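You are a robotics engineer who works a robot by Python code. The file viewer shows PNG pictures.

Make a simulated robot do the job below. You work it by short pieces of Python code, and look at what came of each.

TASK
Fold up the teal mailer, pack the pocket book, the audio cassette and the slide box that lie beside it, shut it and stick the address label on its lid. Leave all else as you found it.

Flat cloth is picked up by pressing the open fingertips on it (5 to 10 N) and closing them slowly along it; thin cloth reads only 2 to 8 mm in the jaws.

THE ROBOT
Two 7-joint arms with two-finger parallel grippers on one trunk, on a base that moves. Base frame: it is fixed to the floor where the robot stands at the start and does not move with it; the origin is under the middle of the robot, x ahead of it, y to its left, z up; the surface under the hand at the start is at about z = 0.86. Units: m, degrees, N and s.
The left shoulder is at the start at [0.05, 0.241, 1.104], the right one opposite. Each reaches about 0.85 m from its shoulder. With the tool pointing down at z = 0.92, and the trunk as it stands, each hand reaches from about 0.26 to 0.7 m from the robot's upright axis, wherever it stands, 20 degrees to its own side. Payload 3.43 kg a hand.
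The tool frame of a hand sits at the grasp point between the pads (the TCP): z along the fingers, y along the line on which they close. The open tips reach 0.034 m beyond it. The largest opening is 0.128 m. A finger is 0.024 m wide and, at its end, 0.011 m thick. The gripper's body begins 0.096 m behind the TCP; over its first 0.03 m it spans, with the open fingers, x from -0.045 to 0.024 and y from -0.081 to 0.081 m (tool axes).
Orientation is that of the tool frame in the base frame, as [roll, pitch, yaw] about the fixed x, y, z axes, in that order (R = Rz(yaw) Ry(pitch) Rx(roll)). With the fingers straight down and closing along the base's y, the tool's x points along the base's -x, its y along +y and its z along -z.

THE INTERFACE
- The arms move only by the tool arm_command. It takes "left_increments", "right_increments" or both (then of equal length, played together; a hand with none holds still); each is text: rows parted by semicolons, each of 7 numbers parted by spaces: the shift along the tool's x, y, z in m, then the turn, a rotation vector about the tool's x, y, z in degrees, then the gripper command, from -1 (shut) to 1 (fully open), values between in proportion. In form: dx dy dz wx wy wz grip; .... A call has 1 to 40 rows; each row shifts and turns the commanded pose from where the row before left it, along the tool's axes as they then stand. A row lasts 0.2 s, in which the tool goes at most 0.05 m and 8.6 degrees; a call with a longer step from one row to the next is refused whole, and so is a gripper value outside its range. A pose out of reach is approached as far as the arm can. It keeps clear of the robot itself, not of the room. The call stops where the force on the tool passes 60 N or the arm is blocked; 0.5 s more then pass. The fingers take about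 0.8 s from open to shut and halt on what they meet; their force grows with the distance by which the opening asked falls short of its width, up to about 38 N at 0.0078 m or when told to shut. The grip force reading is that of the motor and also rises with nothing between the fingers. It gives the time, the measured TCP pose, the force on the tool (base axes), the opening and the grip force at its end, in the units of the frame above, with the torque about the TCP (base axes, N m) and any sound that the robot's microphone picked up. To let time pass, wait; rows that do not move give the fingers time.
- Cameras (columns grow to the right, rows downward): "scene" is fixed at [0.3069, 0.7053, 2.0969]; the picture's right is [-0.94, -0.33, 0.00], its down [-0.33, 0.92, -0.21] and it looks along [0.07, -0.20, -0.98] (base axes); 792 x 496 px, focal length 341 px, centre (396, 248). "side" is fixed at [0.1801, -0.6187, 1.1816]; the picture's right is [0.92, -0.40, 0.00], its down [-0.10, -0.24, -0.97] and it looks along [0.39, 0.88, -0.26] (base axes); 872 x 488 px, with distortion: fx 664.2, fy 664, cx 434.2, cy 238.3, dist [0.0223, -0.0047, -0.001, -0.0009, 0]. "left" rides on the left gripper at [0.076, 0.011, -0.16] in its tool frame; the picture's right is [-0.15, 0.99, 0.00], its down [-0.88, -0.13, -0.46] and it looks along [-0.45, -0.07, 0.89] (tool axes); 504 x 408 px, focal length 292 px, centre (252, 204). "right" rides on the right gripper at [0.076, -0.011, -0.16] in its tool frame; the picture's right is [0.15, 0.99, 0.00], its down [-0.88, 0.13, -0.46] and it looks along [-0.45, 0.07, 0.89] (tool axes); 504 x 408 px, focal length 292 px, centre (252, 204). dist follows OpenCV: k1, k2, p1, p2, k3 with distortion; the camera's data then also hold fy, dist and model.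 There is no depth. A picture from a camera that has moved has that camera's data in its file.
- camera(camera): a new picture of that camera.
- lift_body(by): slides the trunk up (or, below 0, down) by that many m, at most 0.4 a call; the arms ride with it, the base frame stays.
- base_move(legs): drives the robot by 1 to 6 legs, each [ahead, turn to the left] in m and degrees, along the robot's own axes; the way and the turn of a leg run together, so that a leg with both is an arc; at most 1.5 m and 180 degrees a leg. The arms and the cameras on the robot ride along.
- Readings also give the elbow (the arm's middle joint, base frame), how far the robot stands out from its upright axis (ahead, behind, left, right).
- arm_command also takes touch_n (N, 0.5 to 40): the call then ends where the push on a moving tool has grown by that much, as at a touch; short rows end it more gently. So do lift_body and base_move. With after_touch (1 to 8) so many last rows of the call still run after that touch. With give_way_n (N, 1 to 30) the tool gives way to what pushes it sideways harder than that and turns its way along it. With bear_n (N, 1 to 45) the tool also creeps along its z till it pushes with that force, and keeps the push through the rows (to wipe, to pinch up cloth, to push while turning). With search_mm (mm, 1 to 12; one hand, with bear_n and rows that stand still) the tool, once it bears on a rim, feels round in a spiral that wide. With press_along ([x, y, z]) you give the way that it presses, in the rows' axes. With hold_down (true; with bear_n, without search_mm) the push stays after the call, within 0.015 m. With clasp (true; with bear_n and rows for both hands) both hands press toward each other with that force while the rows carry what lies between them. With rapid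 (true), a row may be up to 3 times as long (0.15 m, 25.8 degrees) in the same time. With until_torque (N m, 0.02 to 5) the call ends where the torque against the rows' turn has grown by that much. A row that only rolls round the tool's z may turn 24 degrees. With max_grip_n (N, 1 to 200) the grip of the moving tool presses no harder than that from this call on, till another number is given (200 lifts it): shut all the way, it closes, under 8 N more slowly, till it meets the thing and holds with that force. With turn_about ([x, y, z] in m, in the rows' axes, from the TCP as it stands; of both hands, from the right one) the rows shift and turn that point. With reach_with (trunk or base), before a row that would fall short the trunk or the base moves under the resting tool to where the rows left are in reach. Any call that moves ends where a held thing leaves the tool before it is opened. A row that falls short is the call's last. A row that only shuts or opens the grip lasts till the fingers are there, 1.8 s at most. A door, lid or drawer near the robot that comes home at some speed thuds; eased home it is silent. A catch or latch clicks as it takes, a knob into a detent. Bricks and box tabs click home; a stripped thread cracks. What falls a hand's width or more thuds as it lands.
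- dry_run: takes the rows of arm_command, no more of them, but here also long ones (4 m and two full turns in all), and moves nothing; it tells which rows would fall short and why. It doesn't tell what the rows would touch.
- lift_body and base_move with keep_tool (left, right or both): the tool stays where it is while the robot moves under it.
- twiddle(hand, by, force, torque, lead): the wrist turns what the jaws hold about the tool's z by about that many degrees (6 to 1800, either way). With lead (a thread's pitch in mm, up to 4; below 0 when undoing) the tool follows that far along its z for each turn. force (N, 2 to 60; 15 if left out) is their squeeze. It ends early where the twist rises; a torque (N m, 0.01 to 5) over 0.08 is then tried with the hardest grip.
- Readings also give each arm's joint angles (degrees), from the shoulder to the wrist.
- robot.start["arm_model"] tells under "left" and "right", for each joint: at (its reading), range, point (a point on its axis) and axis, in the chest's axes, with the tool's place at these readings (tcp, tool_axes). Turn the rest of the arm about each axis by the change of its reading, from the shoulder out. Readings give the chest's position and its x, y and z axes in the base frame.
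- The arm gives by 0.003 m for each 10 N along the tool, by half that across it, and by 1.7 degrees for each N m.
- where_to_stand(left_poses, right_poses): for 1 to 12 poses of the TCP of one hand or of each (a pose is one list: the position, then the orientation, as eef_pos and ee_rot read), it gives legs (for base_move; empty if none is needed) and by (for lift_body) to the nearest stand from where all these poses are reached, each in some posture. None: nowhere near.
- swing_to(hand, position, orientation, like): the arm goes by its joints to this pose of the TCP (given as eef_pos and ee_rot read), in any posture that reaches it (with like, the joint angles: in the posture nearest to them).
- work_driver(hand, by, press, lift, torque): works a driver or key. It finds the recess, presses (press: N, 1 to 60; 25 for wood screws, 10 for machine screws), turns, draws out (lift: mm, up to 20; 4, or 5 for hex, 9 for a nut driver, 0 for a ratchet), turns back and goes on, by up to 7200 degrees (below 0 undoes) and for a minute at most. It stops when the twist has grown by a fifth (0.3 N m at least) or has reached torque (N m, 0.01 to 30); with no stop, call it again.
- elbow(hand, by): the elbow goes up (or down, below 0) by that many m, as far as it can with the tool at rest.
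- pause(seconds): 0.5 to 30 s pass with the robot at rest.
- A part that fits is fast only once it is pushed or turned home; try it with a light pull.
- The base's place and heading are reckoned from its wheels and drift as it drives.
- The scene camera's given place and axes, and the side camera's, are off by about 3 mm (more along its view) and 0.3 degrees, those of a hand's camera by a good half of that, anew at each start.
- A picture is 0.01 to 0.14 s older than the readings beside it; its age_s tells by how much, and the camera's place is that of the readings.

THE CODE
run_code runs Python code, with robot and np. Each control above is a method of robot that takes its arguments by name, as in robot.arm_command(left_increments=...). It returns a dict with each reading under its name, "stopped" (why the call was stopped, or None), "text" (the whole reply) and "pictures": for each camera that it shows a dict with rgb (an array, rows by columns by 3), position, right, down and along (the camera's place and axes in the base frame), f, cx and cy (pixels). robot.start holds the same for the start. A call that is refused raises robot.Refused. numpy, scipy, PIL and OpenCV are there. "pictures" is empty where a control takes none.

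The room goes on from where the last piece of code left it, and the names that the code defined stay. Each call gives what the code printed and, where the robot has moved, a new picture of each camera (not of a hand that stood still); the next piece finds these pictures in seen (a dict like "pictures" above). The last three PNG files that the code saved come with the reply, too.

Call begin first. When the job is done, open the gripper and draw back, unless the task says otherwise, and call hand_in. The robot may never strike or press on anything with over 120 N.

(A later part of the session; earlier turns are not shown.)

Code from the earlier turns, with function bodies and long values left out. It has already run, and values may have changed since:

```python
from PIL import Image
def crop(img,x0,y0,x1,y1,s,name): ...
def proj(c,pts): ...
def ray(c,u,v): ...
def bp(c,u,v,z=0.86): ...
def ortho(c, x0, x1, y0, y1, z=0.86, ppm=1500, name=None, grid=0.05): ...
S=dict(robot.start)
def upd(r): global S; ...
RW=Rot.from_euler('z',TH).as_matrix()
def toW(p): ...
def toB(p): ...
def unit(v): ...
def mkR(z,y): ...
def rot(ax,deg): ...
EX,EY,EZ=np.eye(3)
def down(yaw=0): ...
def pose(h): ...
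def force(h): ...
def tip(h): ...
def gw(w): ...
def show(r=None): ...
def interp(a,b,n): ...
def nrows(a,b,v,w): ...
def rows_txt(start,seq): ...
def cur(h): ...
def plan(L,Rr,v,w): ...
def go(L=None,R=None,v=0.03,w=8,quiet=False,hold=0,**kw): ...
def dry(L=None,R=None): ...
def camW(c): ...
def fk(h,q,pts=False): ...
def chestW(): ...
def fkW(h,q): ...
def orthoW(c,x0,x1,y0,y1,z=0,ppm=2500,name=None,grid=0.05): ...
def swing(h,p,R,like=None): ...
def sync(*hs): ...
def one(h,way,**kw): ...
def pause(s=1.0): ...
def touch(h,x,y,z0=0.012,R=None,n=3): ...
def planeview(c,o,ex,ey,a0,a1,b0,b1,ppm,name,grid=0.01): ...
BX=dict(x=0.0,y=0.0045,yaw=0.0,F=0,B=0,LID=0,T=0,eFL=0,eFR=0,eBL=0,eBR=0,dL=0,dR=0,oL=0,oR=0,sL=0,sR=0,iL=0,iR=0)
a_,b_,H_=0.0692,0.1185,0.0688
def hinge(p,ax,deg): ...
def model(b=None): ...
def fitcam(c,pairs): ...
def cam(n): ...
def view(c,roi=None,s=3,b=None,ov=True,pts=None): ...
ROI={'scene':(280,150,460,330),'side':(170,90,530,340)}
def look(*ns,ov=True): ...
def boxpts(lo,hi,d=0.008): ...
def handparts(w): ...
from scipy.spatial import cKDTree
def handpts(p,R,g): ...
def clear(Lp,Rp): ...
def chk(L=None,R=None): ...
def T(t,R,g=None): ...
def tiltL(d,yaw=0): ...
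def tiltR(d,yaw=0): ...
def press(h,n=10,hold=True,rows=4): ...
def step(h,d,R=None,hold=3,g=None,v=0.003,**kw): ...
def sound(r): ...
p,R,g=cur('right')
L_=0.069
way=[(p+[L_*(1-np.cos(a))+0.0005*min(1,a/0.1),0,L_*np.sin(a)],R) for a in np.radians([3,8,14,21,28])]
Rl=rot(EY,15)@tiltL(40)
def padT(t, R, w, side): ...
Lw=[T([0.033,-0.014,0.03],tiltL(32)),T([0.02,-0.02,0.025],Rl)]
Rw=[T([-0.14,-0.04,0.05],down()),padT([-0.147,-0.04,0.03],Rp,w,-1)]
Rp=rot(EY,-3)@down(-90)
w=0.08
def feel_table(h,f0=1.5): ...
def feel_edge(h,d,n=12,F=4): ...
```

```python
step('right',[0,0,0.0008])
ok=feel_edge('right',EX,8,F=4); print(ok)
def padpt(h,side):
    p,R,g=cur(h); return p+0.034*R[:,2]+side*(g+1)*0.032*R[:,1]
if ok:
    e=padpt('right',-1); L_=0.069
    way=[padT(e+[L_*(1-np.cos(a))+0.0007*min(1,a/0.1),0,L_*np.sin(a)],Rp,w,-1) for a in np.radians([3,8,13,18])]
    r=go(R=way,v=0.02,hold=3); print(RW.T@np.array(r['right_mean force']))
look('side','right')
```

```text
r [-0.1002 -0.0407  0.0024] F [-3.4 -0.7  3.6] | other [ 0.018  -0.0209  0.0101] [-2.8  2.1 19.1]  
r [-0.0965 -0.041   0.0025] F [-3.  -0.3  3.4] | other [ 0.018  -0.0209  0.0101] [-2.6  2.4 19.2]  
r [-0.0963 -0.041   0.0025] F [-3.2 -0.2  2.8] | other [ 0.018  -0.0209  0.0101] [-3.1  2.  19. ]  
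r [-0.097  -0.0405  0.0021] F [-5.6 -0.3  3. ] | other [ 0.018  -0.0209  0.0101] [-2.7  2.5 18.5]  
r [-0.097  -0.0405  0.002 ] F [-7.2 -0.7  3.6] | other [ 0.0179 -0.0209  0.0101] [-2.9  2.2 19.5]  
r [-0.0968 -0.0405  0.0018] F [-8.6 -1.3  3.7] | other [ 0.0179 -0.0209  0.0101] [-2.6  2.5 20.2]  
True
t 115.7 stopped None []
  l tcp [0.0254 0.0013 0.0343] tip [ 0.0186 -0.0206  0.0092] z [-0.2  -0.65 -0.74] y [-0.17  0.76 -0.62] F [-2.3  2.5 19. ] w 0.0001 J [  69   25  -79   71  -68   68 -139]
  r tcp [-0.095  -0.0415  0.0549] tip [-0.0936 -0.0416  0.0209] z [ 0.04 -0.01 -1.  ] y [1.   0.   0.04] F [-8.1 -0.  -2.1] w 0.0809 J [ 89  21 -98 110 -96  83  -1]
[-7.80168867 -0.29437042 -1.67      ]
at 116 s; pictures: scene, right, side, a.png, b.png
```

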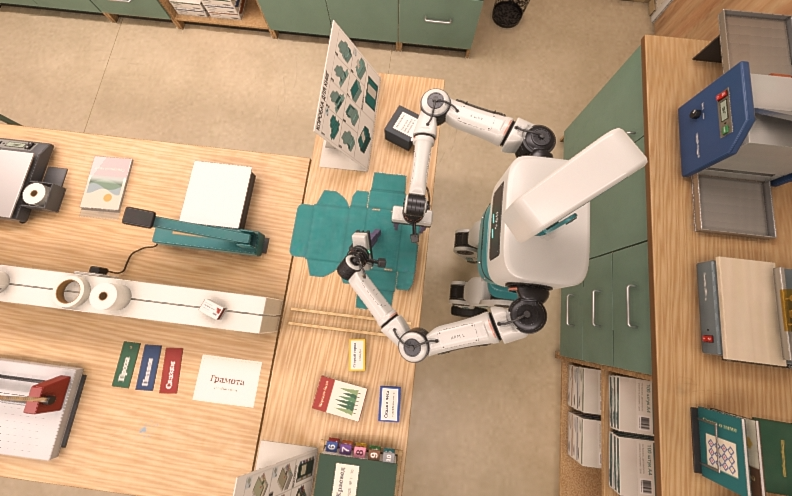

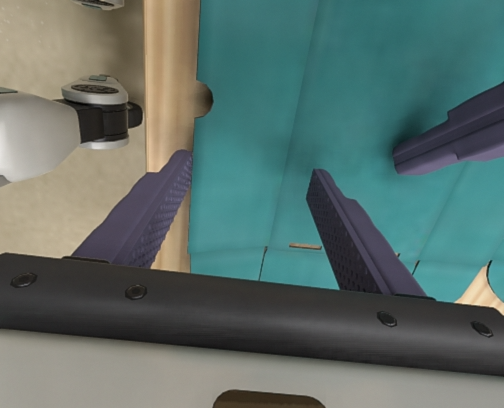

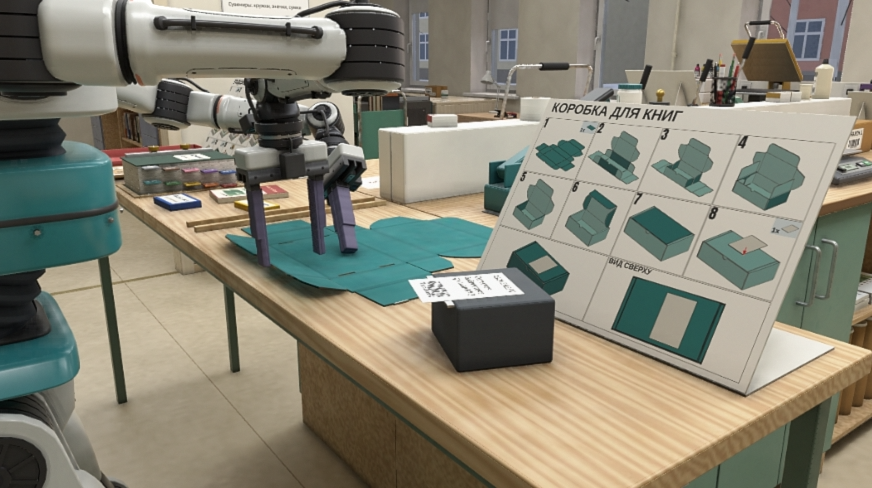

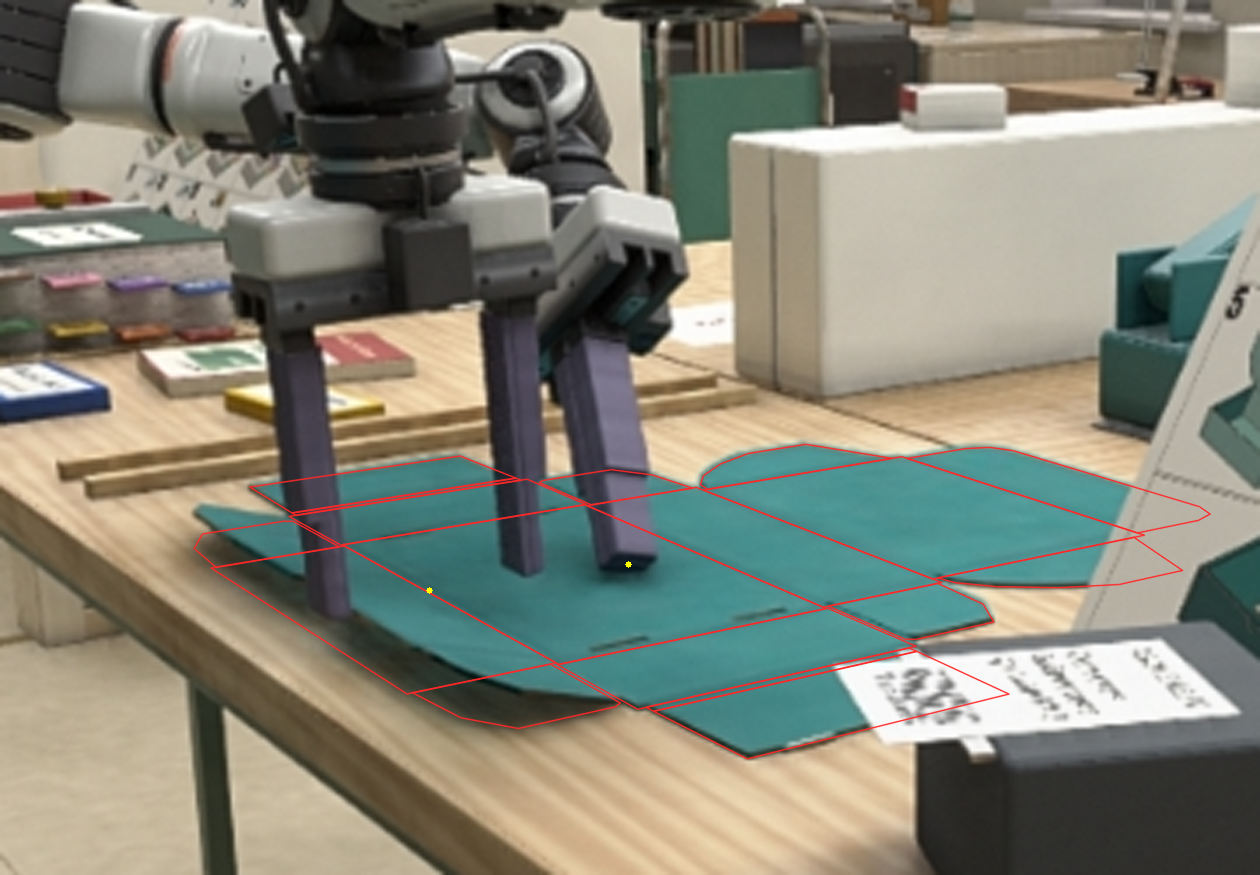

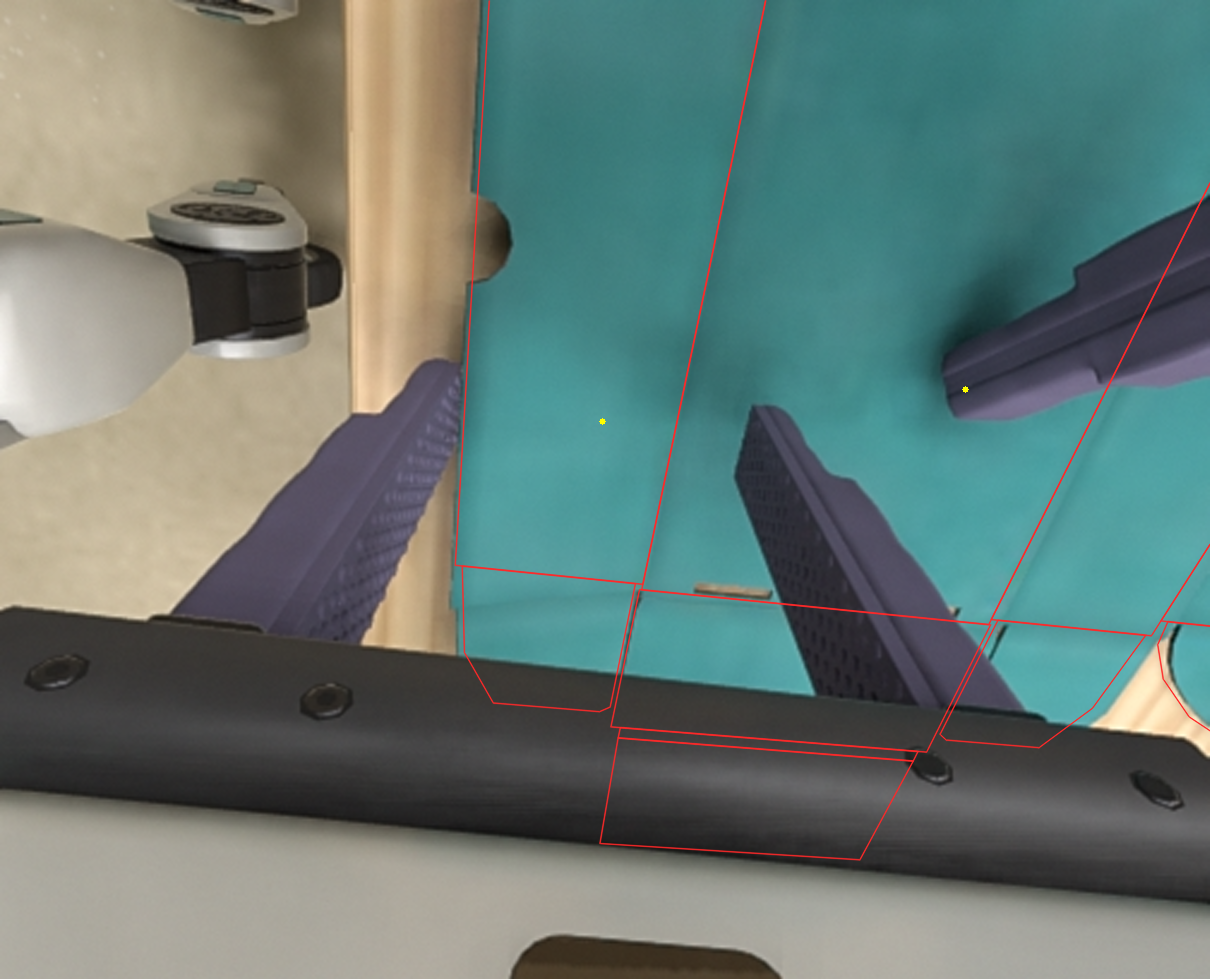

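```python
e0=e.copy()
def arcpt(a,extra=0.0007): 
    a=np.radians(a); return e0+[L_*(1-np.cos(a))+extra,0,L_*np.sin(a)]
for a in (30,45,55): print(a,arcpt(a).round(4),clear(cur('left'),padT(arcpt(a),Rp,w,-1)))
for x in(-0.09,-0.07,-0.05,-0.03):
    print(x,[clear(cur('left'),padT([x,-0.04,0.05],rot(EX,t_)@Rp,w_,-1)) for t_,w_ in((0,.08),(15,.08),(30,.08),(15,.035),(30,.035))])
```

```text
30 [-0.123  -0.0403  0.0354] 0.032
45 [-0.112  -0.0403  0.0496] 0.036
55 [-0.1028 -0.0403  0.0574] 0.039
-0.09 [0.026, 0.029, 0.032, 0.062, 0.063]
-0.07 [0.022, 0.026, 0.028, 0.045, 0.047]
-0.05 [0.024, 0.026, 0.029, 0.03, 0.033]
-0.03 [0.023, 0.028, 0.031, 0.024, 0.027]
at 116 s; pictures: none, as the robot has not moved
```

```python
def mf(r,h): return (RW.T@np.array(r.get(h+'_mean force',r[h+'_force']))).round(1)
for angs in ([24,30,36],[42,48,55]):
    r=go(R=[padT(arcpt(a),Rp,w,-1) for a in angs],v=0.02,hold=3,quiet=True); print(angs[-1],mf(r,'right'),mf(r,'left'))
for x,z in((-0.095,0.056),(-0.083,0.052),(-0.069,0.05)):
    r=go(R=[padT([x,-0.0403,z],Rp,w,-1)],v=0.005,hold=3,quiet=True); print(x,mf(r,'right'),mf(r,'left'))
BX['F']=90
c1=cam('side'); Image.fromarray(view(c1,ROI['side'],3.5)).save('c.png')
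for x in(-0.075,-0.085,-0.095,-0.11):
    r=go(R=[padT([x,-0.0403,0.035],Rp,w,-1)],v=0.005,hold=3,quiet=True); print(x,mf(r,'right'),mf(r,'left'))
BX['F']=60
look('side','right')
```

```text
36 [-8.9 -3.4  0.5] [-1.5  2.3 19.6]
55 [-6.8 -0.5  2.9] [-1.2  1.4 19.9]
-0.095 [-6.2 -0.8  3.8] [-1.   2.1 20.1]
-0.083 [-4.  -0.4  2.7] [-1.6  1.8 20. ]
-0.069 [-4.2 -0.   2.4] [-1.5  1.6 20.2]
-0.075 [-2.7  0.4  1.1] [-1.5  2.2 20.1]
-0.085 [-1.3  0.2 -1.1] [-1.7  2.4 20.3]
-0.095 [-0.7 -0.2 -0.5] [-1.5  2.1 20.3]
-0.11 [-0.3 -0.1  0.2] [-1.8  1.9 20.6]
at 127 s; pictures: scene, right, side, c.png, a.png, b.png
```

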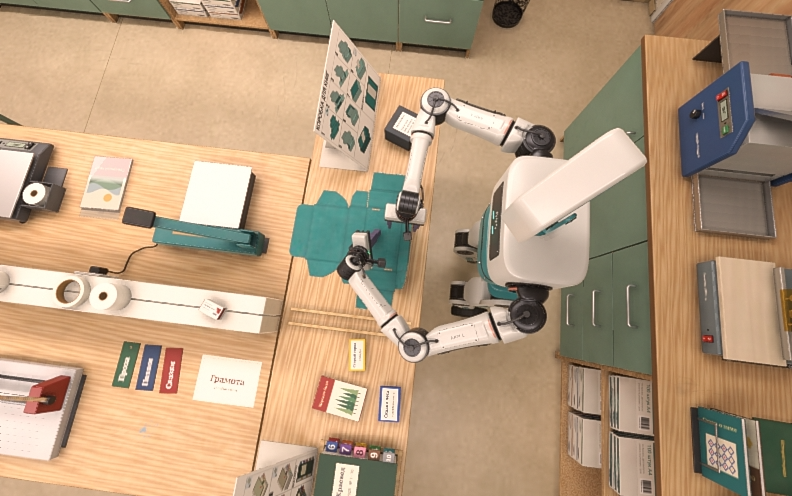

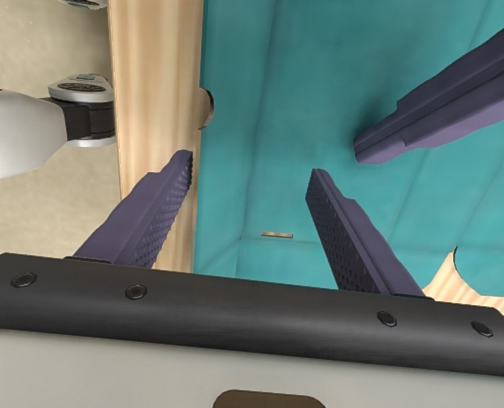

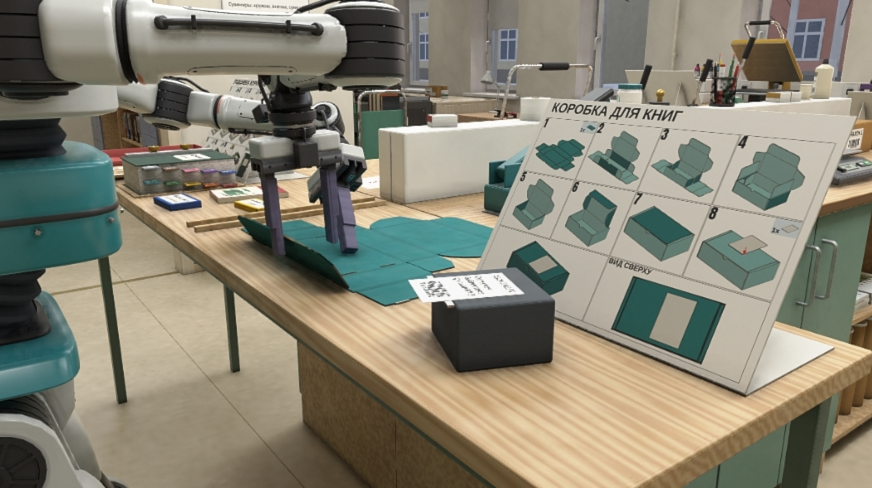

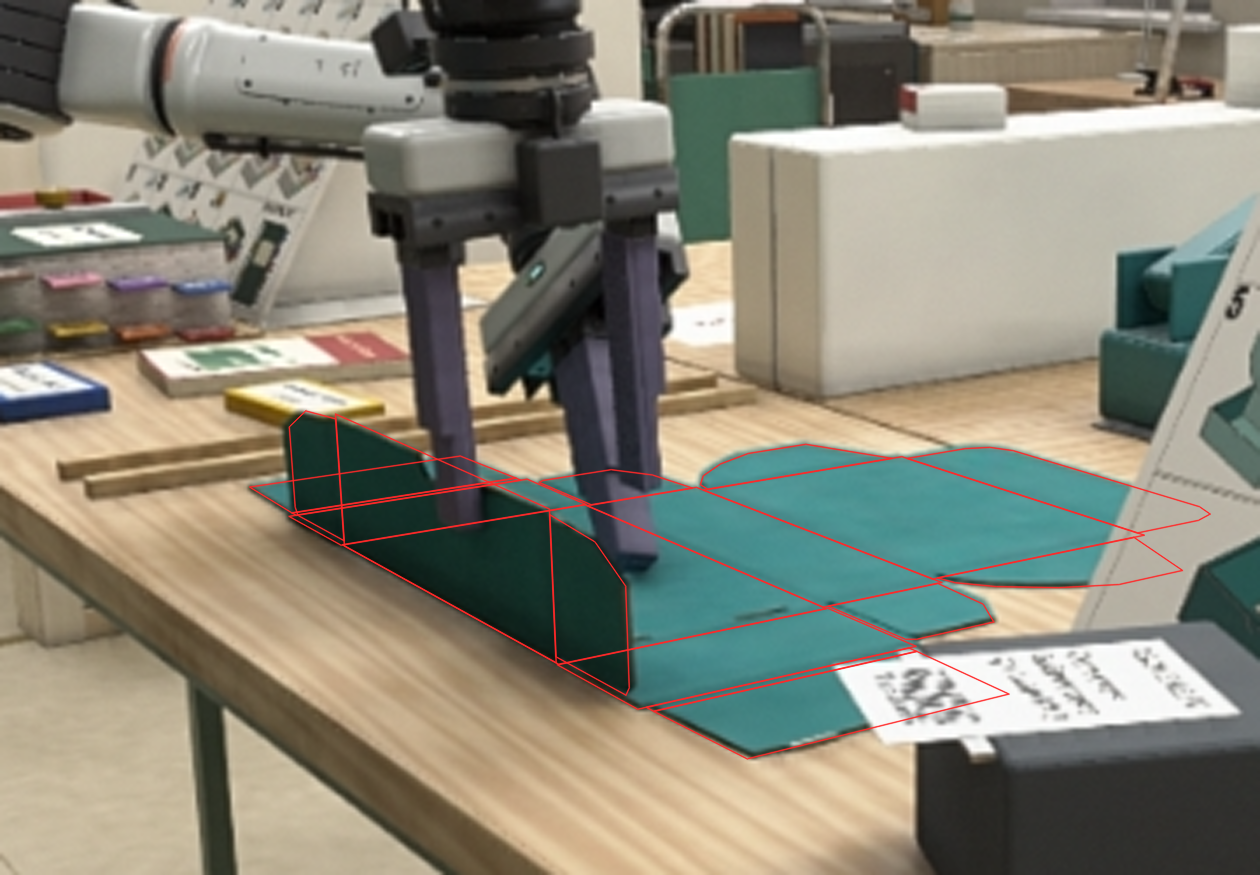

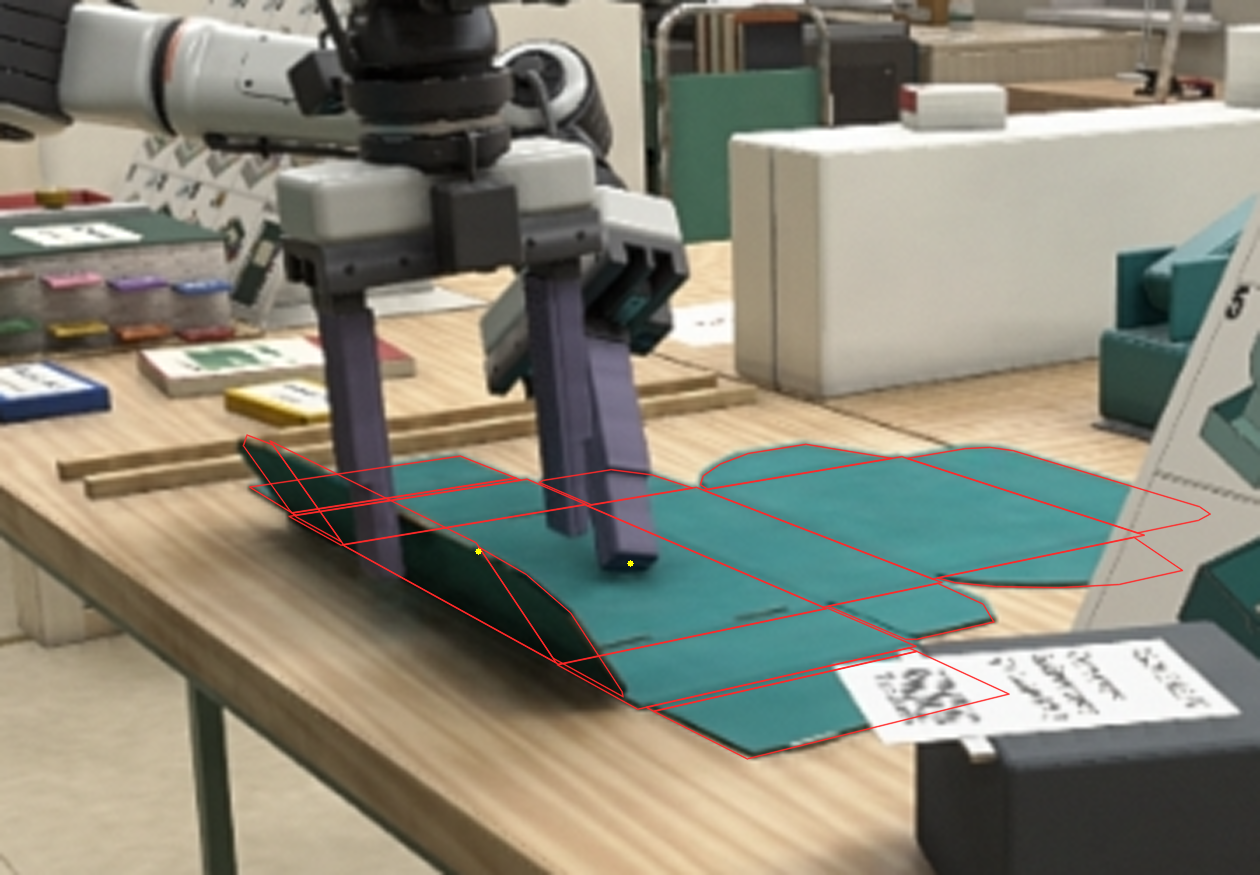

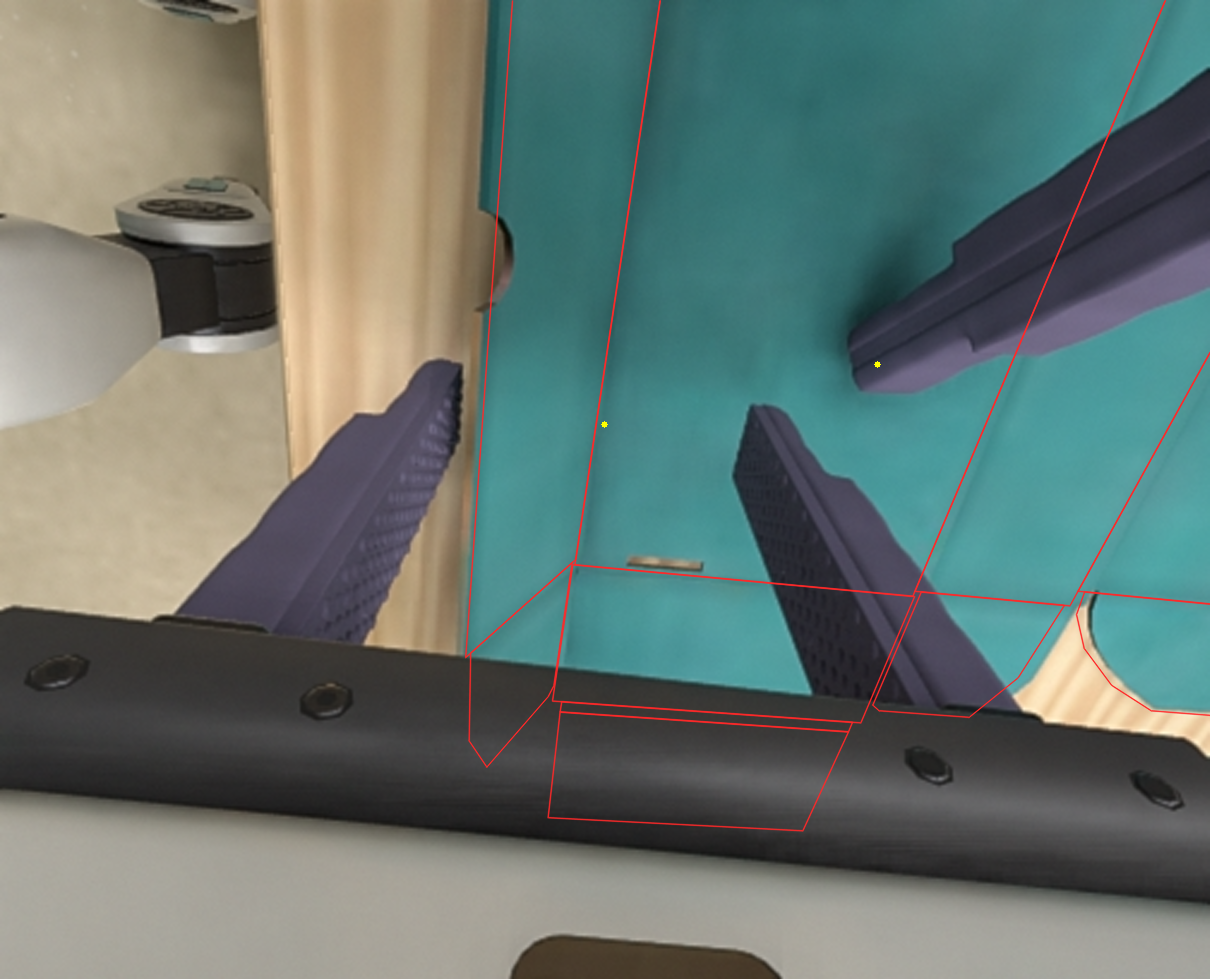

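```python
hx=BX['x']-a_
def fw(a,r=0.05):
    a=np.radians(a); return np.array([hx-r*np.cos(a)-0.001*np.sin(a),-0.0403,0.001+r*np.sin(a)-0.001*np.cos(a)])
go(R=[padT([-0.09,-0.0403,0.05],Rp,w,-1)],v=0.01,quiet=True)
r=go(R=[padT(fw(a),Rp,w,-1) for a in(90,100,110,120)],v=0.008,hold=3,quiet=True); print(mf(r,'right'),mf(r,'left'))
BX['F']=120; c1=cam('side'); Image.fromarray(view(c1,ROI['side'],3.5)).save('c.png')
r=go(R=[padT(fw(a),Rp,w,-1) for a in(110,100,90,60)],v=0.008,hold=3,quiet=True); print(mf(r,'right'),mf(r,'left'))
BX['F']=85
look('side','right')
```

```text
[-4.2  0.6  2.7] [-0.9  1.9 20. ]
[0.  0.  0.2] [-1.3  1.9 20.7]
at 133 s; pictures: scene, right, side, c.png, a.png, b.png
```

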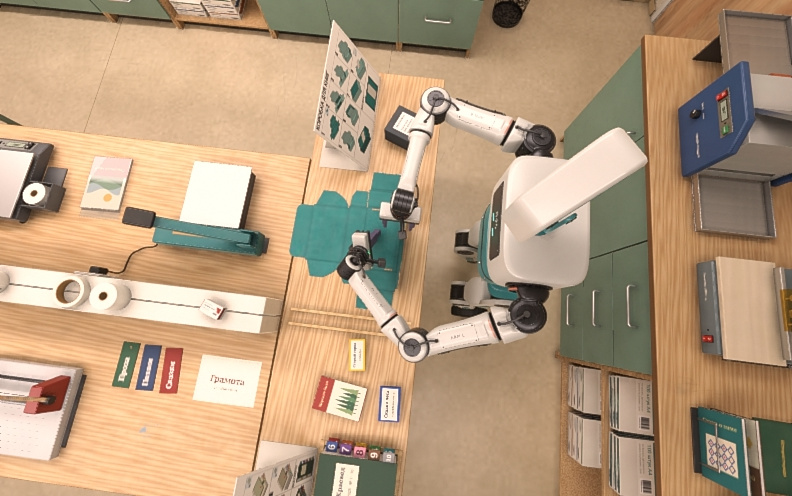

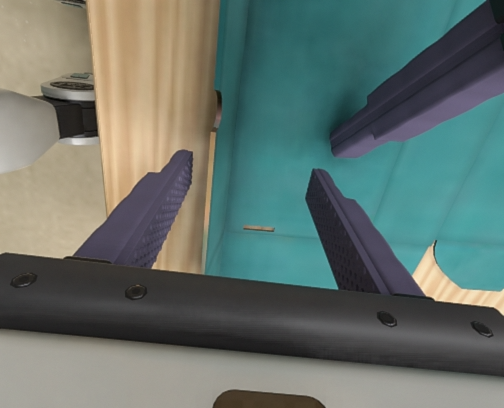

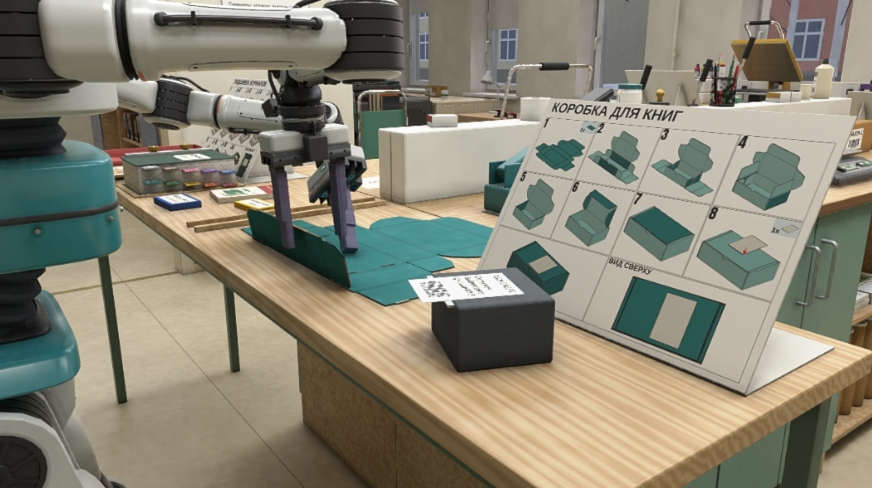

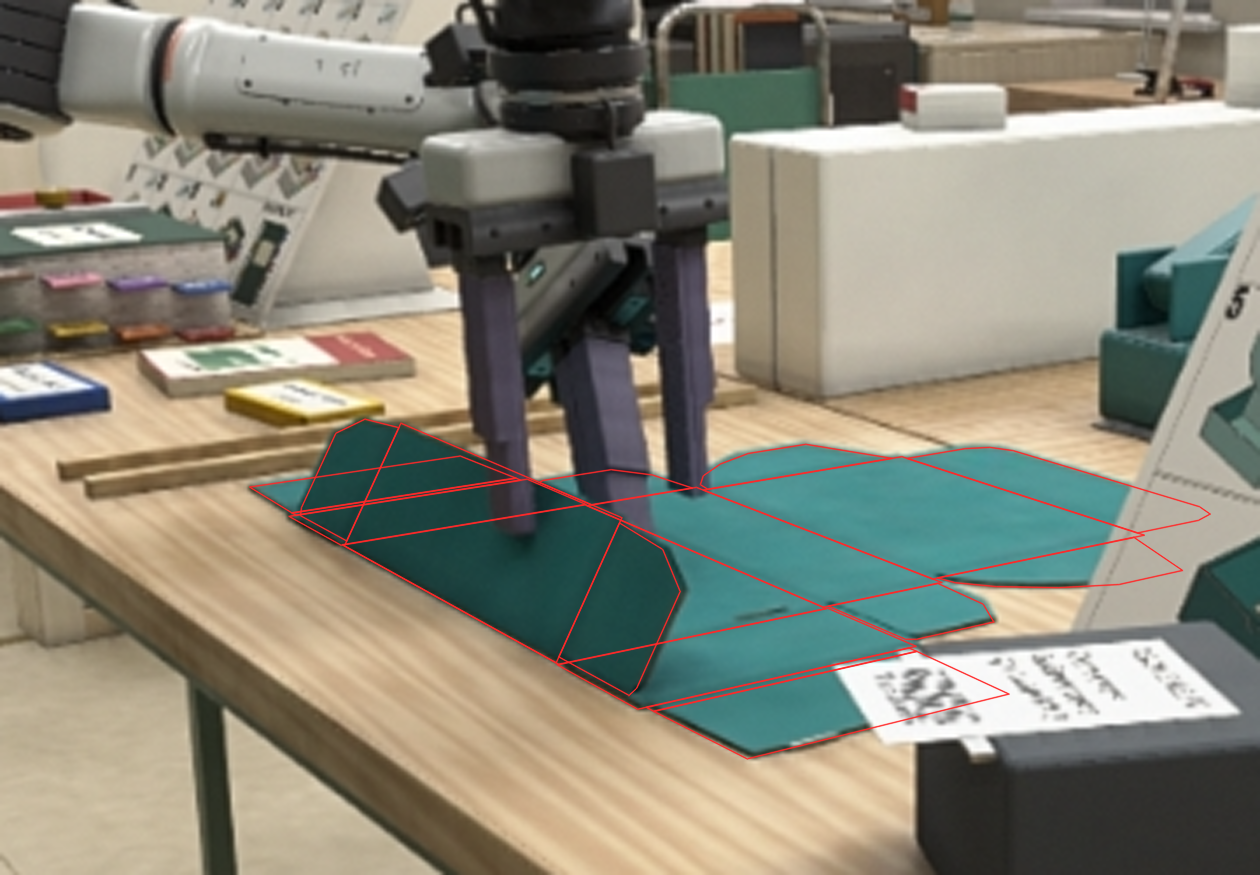

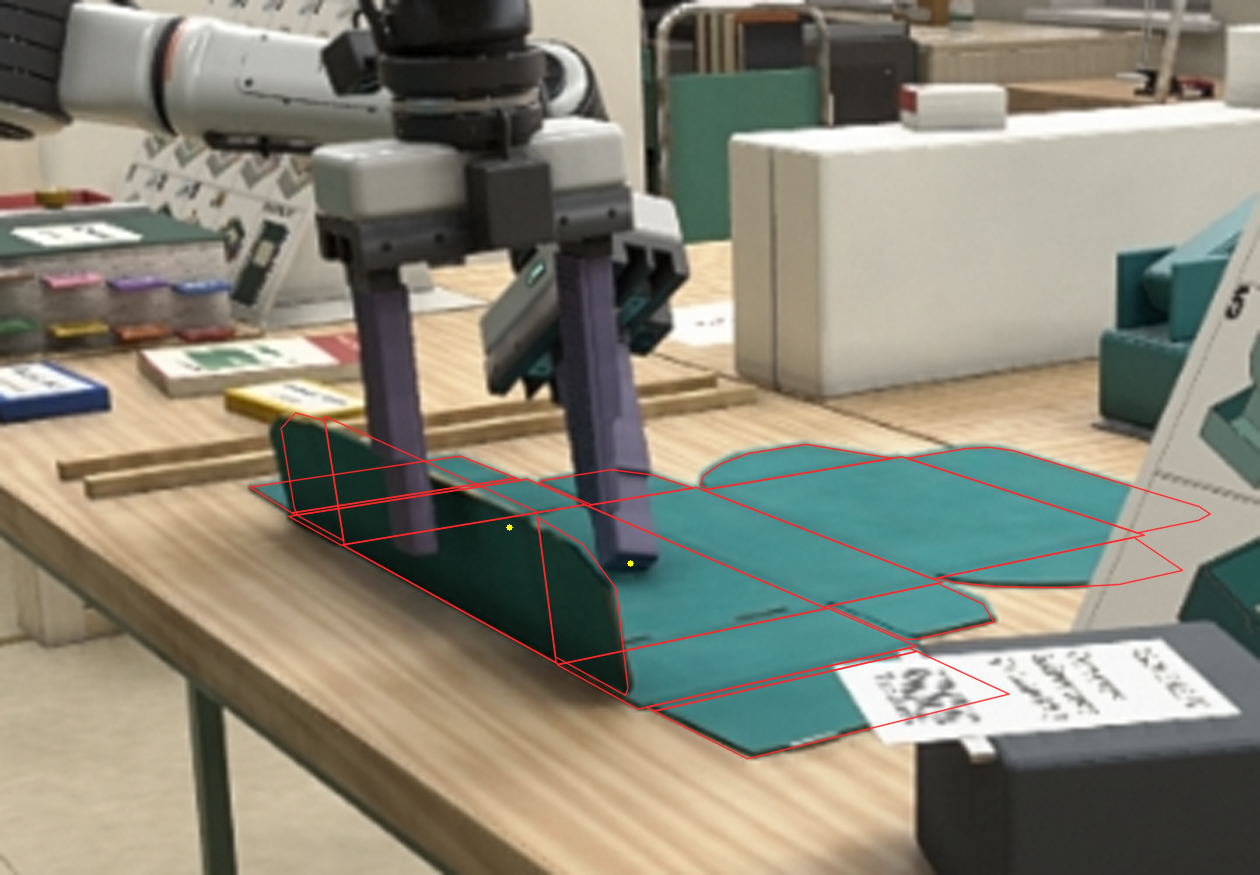

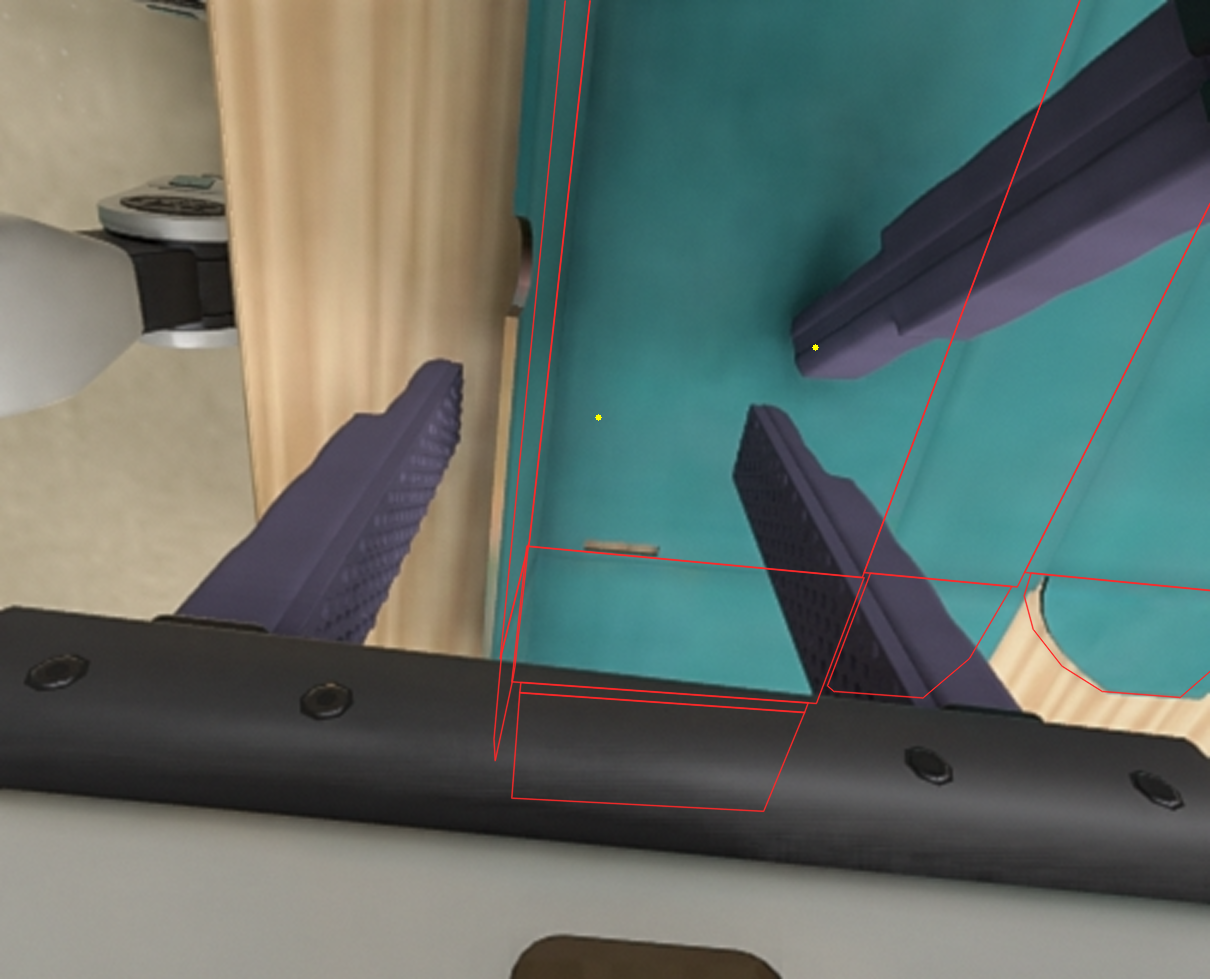

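```python
from scipy.ndimage import gaussian_filter, map_coordinates
def escore(c,names,b,G):
    M=model(b); tot=0;cnt=0
    for n in names:
        P_=M[n]
        for i in range(len(P_)):
            A,B=P_[i],P_[(i+1)%len(P_)]; k=max(2,int(np.linalg.norm(B-A)/0.003))
            X=A+(B-A)*np.linspace(0,1,k)[:,None]
            if ((X-c['position'])@c['along']).min()<0.02: continue
            uv=proj(c,X); d=uv[-1]-uv[0]
            if np.linalg.norm(d)<1e-6: continue
            nn=np.array([-d[1],d[0]])/np.linalg.norm(d)
            g=np.array([map_coordinates(G[0][...,ch],[uv[:,1]-.5,uv[:,0]-.5],order=1)*nn[0]+map_coordinates(G[1][...,ch],[uv[:,1]-.5,uv[:,0]-.5],order=1)*nn[1] for ch in range(3)])
            tot+=np.sqrt(np.linalg.norm(g,axis=0)).sum(); cnt+=k
    return tot/max(cnt,1)
def grads(c,s=0.8):
    im=c['rgb'].astype(float); return gaussian_filter(im,(s,s,0),order=(0,1,0)),gaussian_filter(im,(s,s,0),order=(1,0,0))
def scan(cs,key,names,lo,hi,st=0.5,set_=True):
    Gs=[grads(c) for c in cs]; xs=np.arange(lo,hi+1e-9,st)
    sc=[sum(escore(c,names,{**BX,key:x},G) for c,G in zip(cs,Gs)) for x in xs]
    x=float(xs[int(np.argmax(sc))])
    if set_: BX[key]=x
    return round(x,4)
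print('before',scan([cam('side')],'F',['F','eFL','eFR'],60,100))
r=go(R=[padT(fw(a),Rp,w,-1) for a in(90,100,110,120,132)],v=0.008,hold=3,quiet=True); print(mf(r,'right'),mf(r,'left'))
print('at',scan([cam('side')],'F',['F','eFL','eFR'],115,145))
r=go(R=[padT(fw(a),Rp,w,-1) for a in(120,110,100,90,60)],v=0.008,hold=3,quiet=True)
for i in range(3):
    print(S['time'],scan([cam('side')],'F',['F','eFL','eFR'],70,100)); pause(10)
look('side')
```

```text
before 79.0
[-5.7 -1.1  2.3] [-1.   1.7 19.5]
at 127.0
139.4 88.5
149.4 88.5
159.4 88.5
at 169 s; pictures: scene, side, a.png
```

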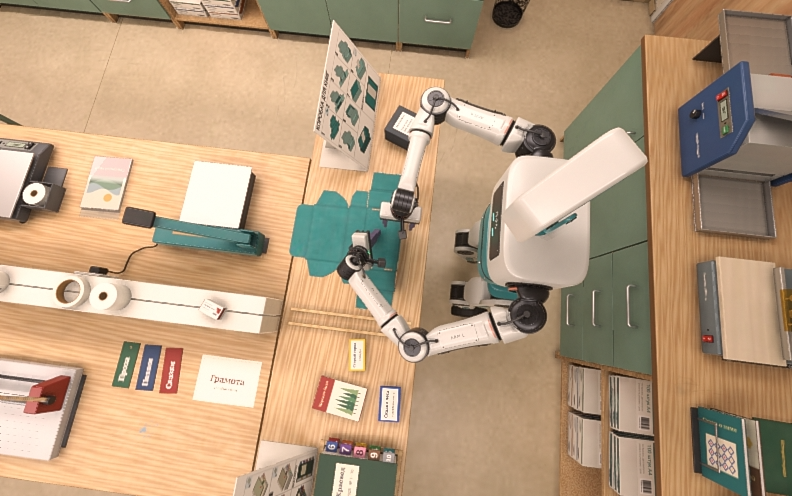

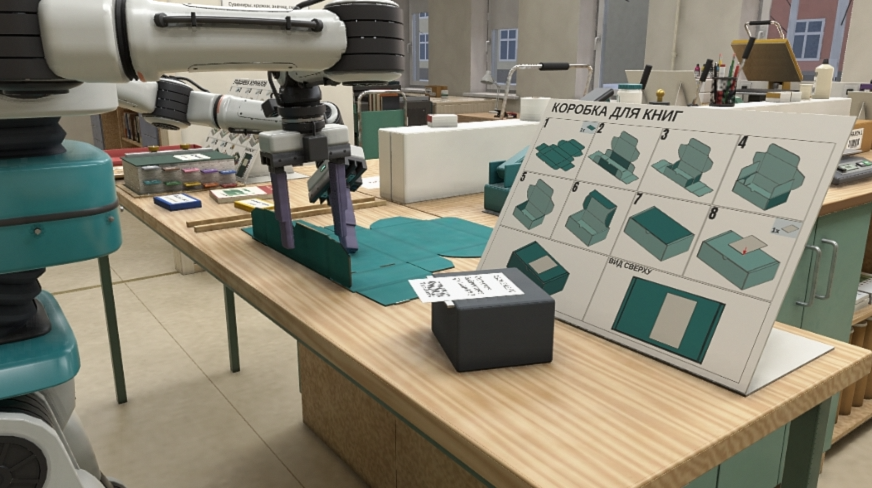

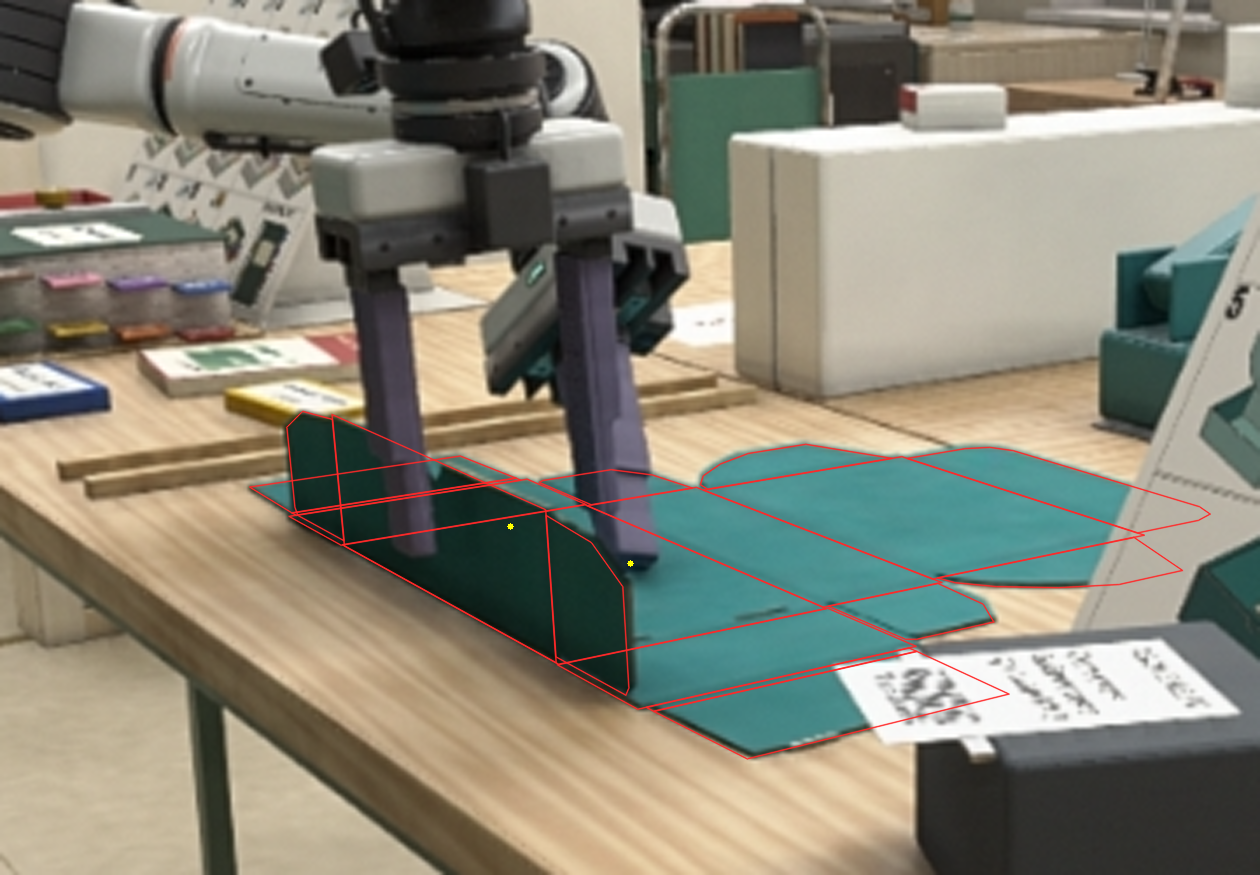

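```python
def panelpts(b=None,d=0.004,names=None):
    out={}
    for n,P_ in model(b).items():
        if names and n not in names: continue
        c=P_.mean(0); pts=[]
        for i in range(len(P_)):
            A,B=P_[i],P_[(i+1)%len(P_)]
            k=max(2,int(np.linalg.norm(B-A)/d)); m=max(2,int(max(np.linalg.norm(A-c),np.linalg.norm(B-c))/d))
            E=A+(B-A)*np.linspace(0,1,k)[:,None]
            pts.append((c+(E-c)[None]*np.linspace(0,1,m)[:,None,None]).reshape(-1,3))
        out[n]=np.vstack(pts)
    return out
def near(hp,b=None,lim=0.02):
    f,bd=handpts(*hp); tf,tb=cKDTree(f),cKDTree(bd); s=[]
    for n,P_ in panelpts(b).items():
        df=tf.query(P_,distance_upper_bound=lim)[0].min(); db=tb.query(P_,distance_upper_bound=lim)[0].min()
        if df<lim: s.append('f-%s %.0f'%(n,df*1000))
        if db<lim: s.append('BODY-%s %.0f'%(n,db*1000))
    if bd[:,2].min()<lim: s.append('BODY-table %.0f'%(bd[:,2].min()*1000))
    return s
go(R=[padT([-0.095,-0.0403,0.1],Rp,w,-1)],quiet=True)
Lw=[T([0.018,-0.015,0.03],Rl),T([0.02,0.155,0.04],tiltL(10))]
Rw=[padT([-0.095,-0.08,0.1],Rp,w,-1),T([0.02,-0.146,0.1],tiltR(10),-1)]
chk(Lw,Rw); go(Lw,Rw)
go(L=[T([0.02,0.155,0.012],tiltL(10))],R=[T([0.02,-0.146,0.012],tiltR(10))],hold=2)
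press('left',6,hold=False,rows=6); press('right',6,hold=False,rows=6)
pl,Ql,_=cur('left'); pr,Qr,_=cur('right')
r=go(L=[(pl+[-0.09,0,0],Ql)],R=[(pr+[-0.09,0,0],Qr)],v=0.008,hold=3); print(mf(r,'left'),mf(r,'right'))
BX['x']-=0.09
look('scene','side')
```

```text
min clearance 0.064 at 0 of 18 body zmin {'left': np.float64(0.054), 'right': np.float64(0.214)}
t 174.1 stopped None []
  l tcp [0.0182 0.1616 0.0653] tip [0.018  0.1564 0.0317] z [-0.01 -0.15 -0.99] y [-0.01  0.99 -0.15] F [ 0.3 -0.1  0. ] w 0.0001 J [  85   41  -90   94  -88   80 -127]
  r tcp [ 0.0211 -0.1529  0.132 ] tip [ 0.0211 -0.1471  0.0985] z [ 0.    0.17 -0.99] y [0.   0.99 0.17] F [-0.2 -0.7 -0.4] w 0.0 J [  90   39  -86   94  -84   86 -126]
t 175.2 stopped None []
  l tcp [0.019  0.1608 0.0371] tip [0.0188 0.1556 0.0035] z [-0.01 -0.15 -0.99] y [-0.01  0.99 -0.15] F [-0.7  0.4  4. ] w 0.0001 J [  82   40  -91   93  -91   78 -127]
  r tcp [ 0.022  -0.1517  0.0427] tip [ 0.0221 -0.1459  0.0092] z [ 0.    0.17 -0.99] y [0.   0.99 0.17] F [ 0.7 -0.8 -0.7] w 0.0 J [  82   39  -90   92  -91   78 -127]
t 176.6 stopped None []
  l tcp [0.019  0.1608 0.0368] tip [0.0187 0.1556 0.0032] z [-0.01 -0.15 -0.99] y [-0.01  0.99 -0.15] F [-1.   1.5  6.5] w 0.0001 J [  82   40  -91   93  -91   78 -127]
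  r tcp [ 0.022  -0.152   0.0431] tip [ 0.022  -0.1462  0.0096] z [ 0.    0.17 -0.99] y [0.   0.99 0.17] F [ 0.4 -0.1 -0.1] w 0.0 J [  82   39  -90   92  -91   78 -127]
t 178.0 stopped None []
  l tcp [0.019  0.1608 0.0368] tip [0.0188 0.1556 0.0032] z [-0.01 -0.15 -0.99] y [-0.01  0.99 -0.15] F [-0.1 -0.1  5. ] w 0.0001 J [  82   40  -91   93  -91   77 -127]
  r tcp [ 0.0219 -0.1522  0.0389] tip [ 0.022  -0.1465  0.0054] z [ 0.    0.17 -0.99] y [-0.    0.99  0.17] F [-1.4 -2.1  6.5] w 0.0 J [  81   38  -90   92  -91   77 -127]
t 181.1 stopped None []
  l tcp [-0.0724  0.1606  0.0366] tip [-0.0724  0.1554  0.003 ] z [-0.   -0.15 -0.99] y [-0.01  0.99 -0.15] F [2.3 0.  5.8] w 0.0001 J [  80   50  -92  116  -96   77 -114]
  r tcp [-0.0676 -0.1521  0.0378] tip [-0.0674 -0.1464  0.0043] z [ 0.01  0.17 -0.99] y [-0.    0.99  0.17] F [ 2.5 -1.7  6.1] w 0.0 J [  80   48  -91  115  -96   76 -113]
[2.2 0.1 5.6] [ 2.7 -1.4  5.4]
at 181 s; pictures: scene, right, left, side, a.png, b.png
```

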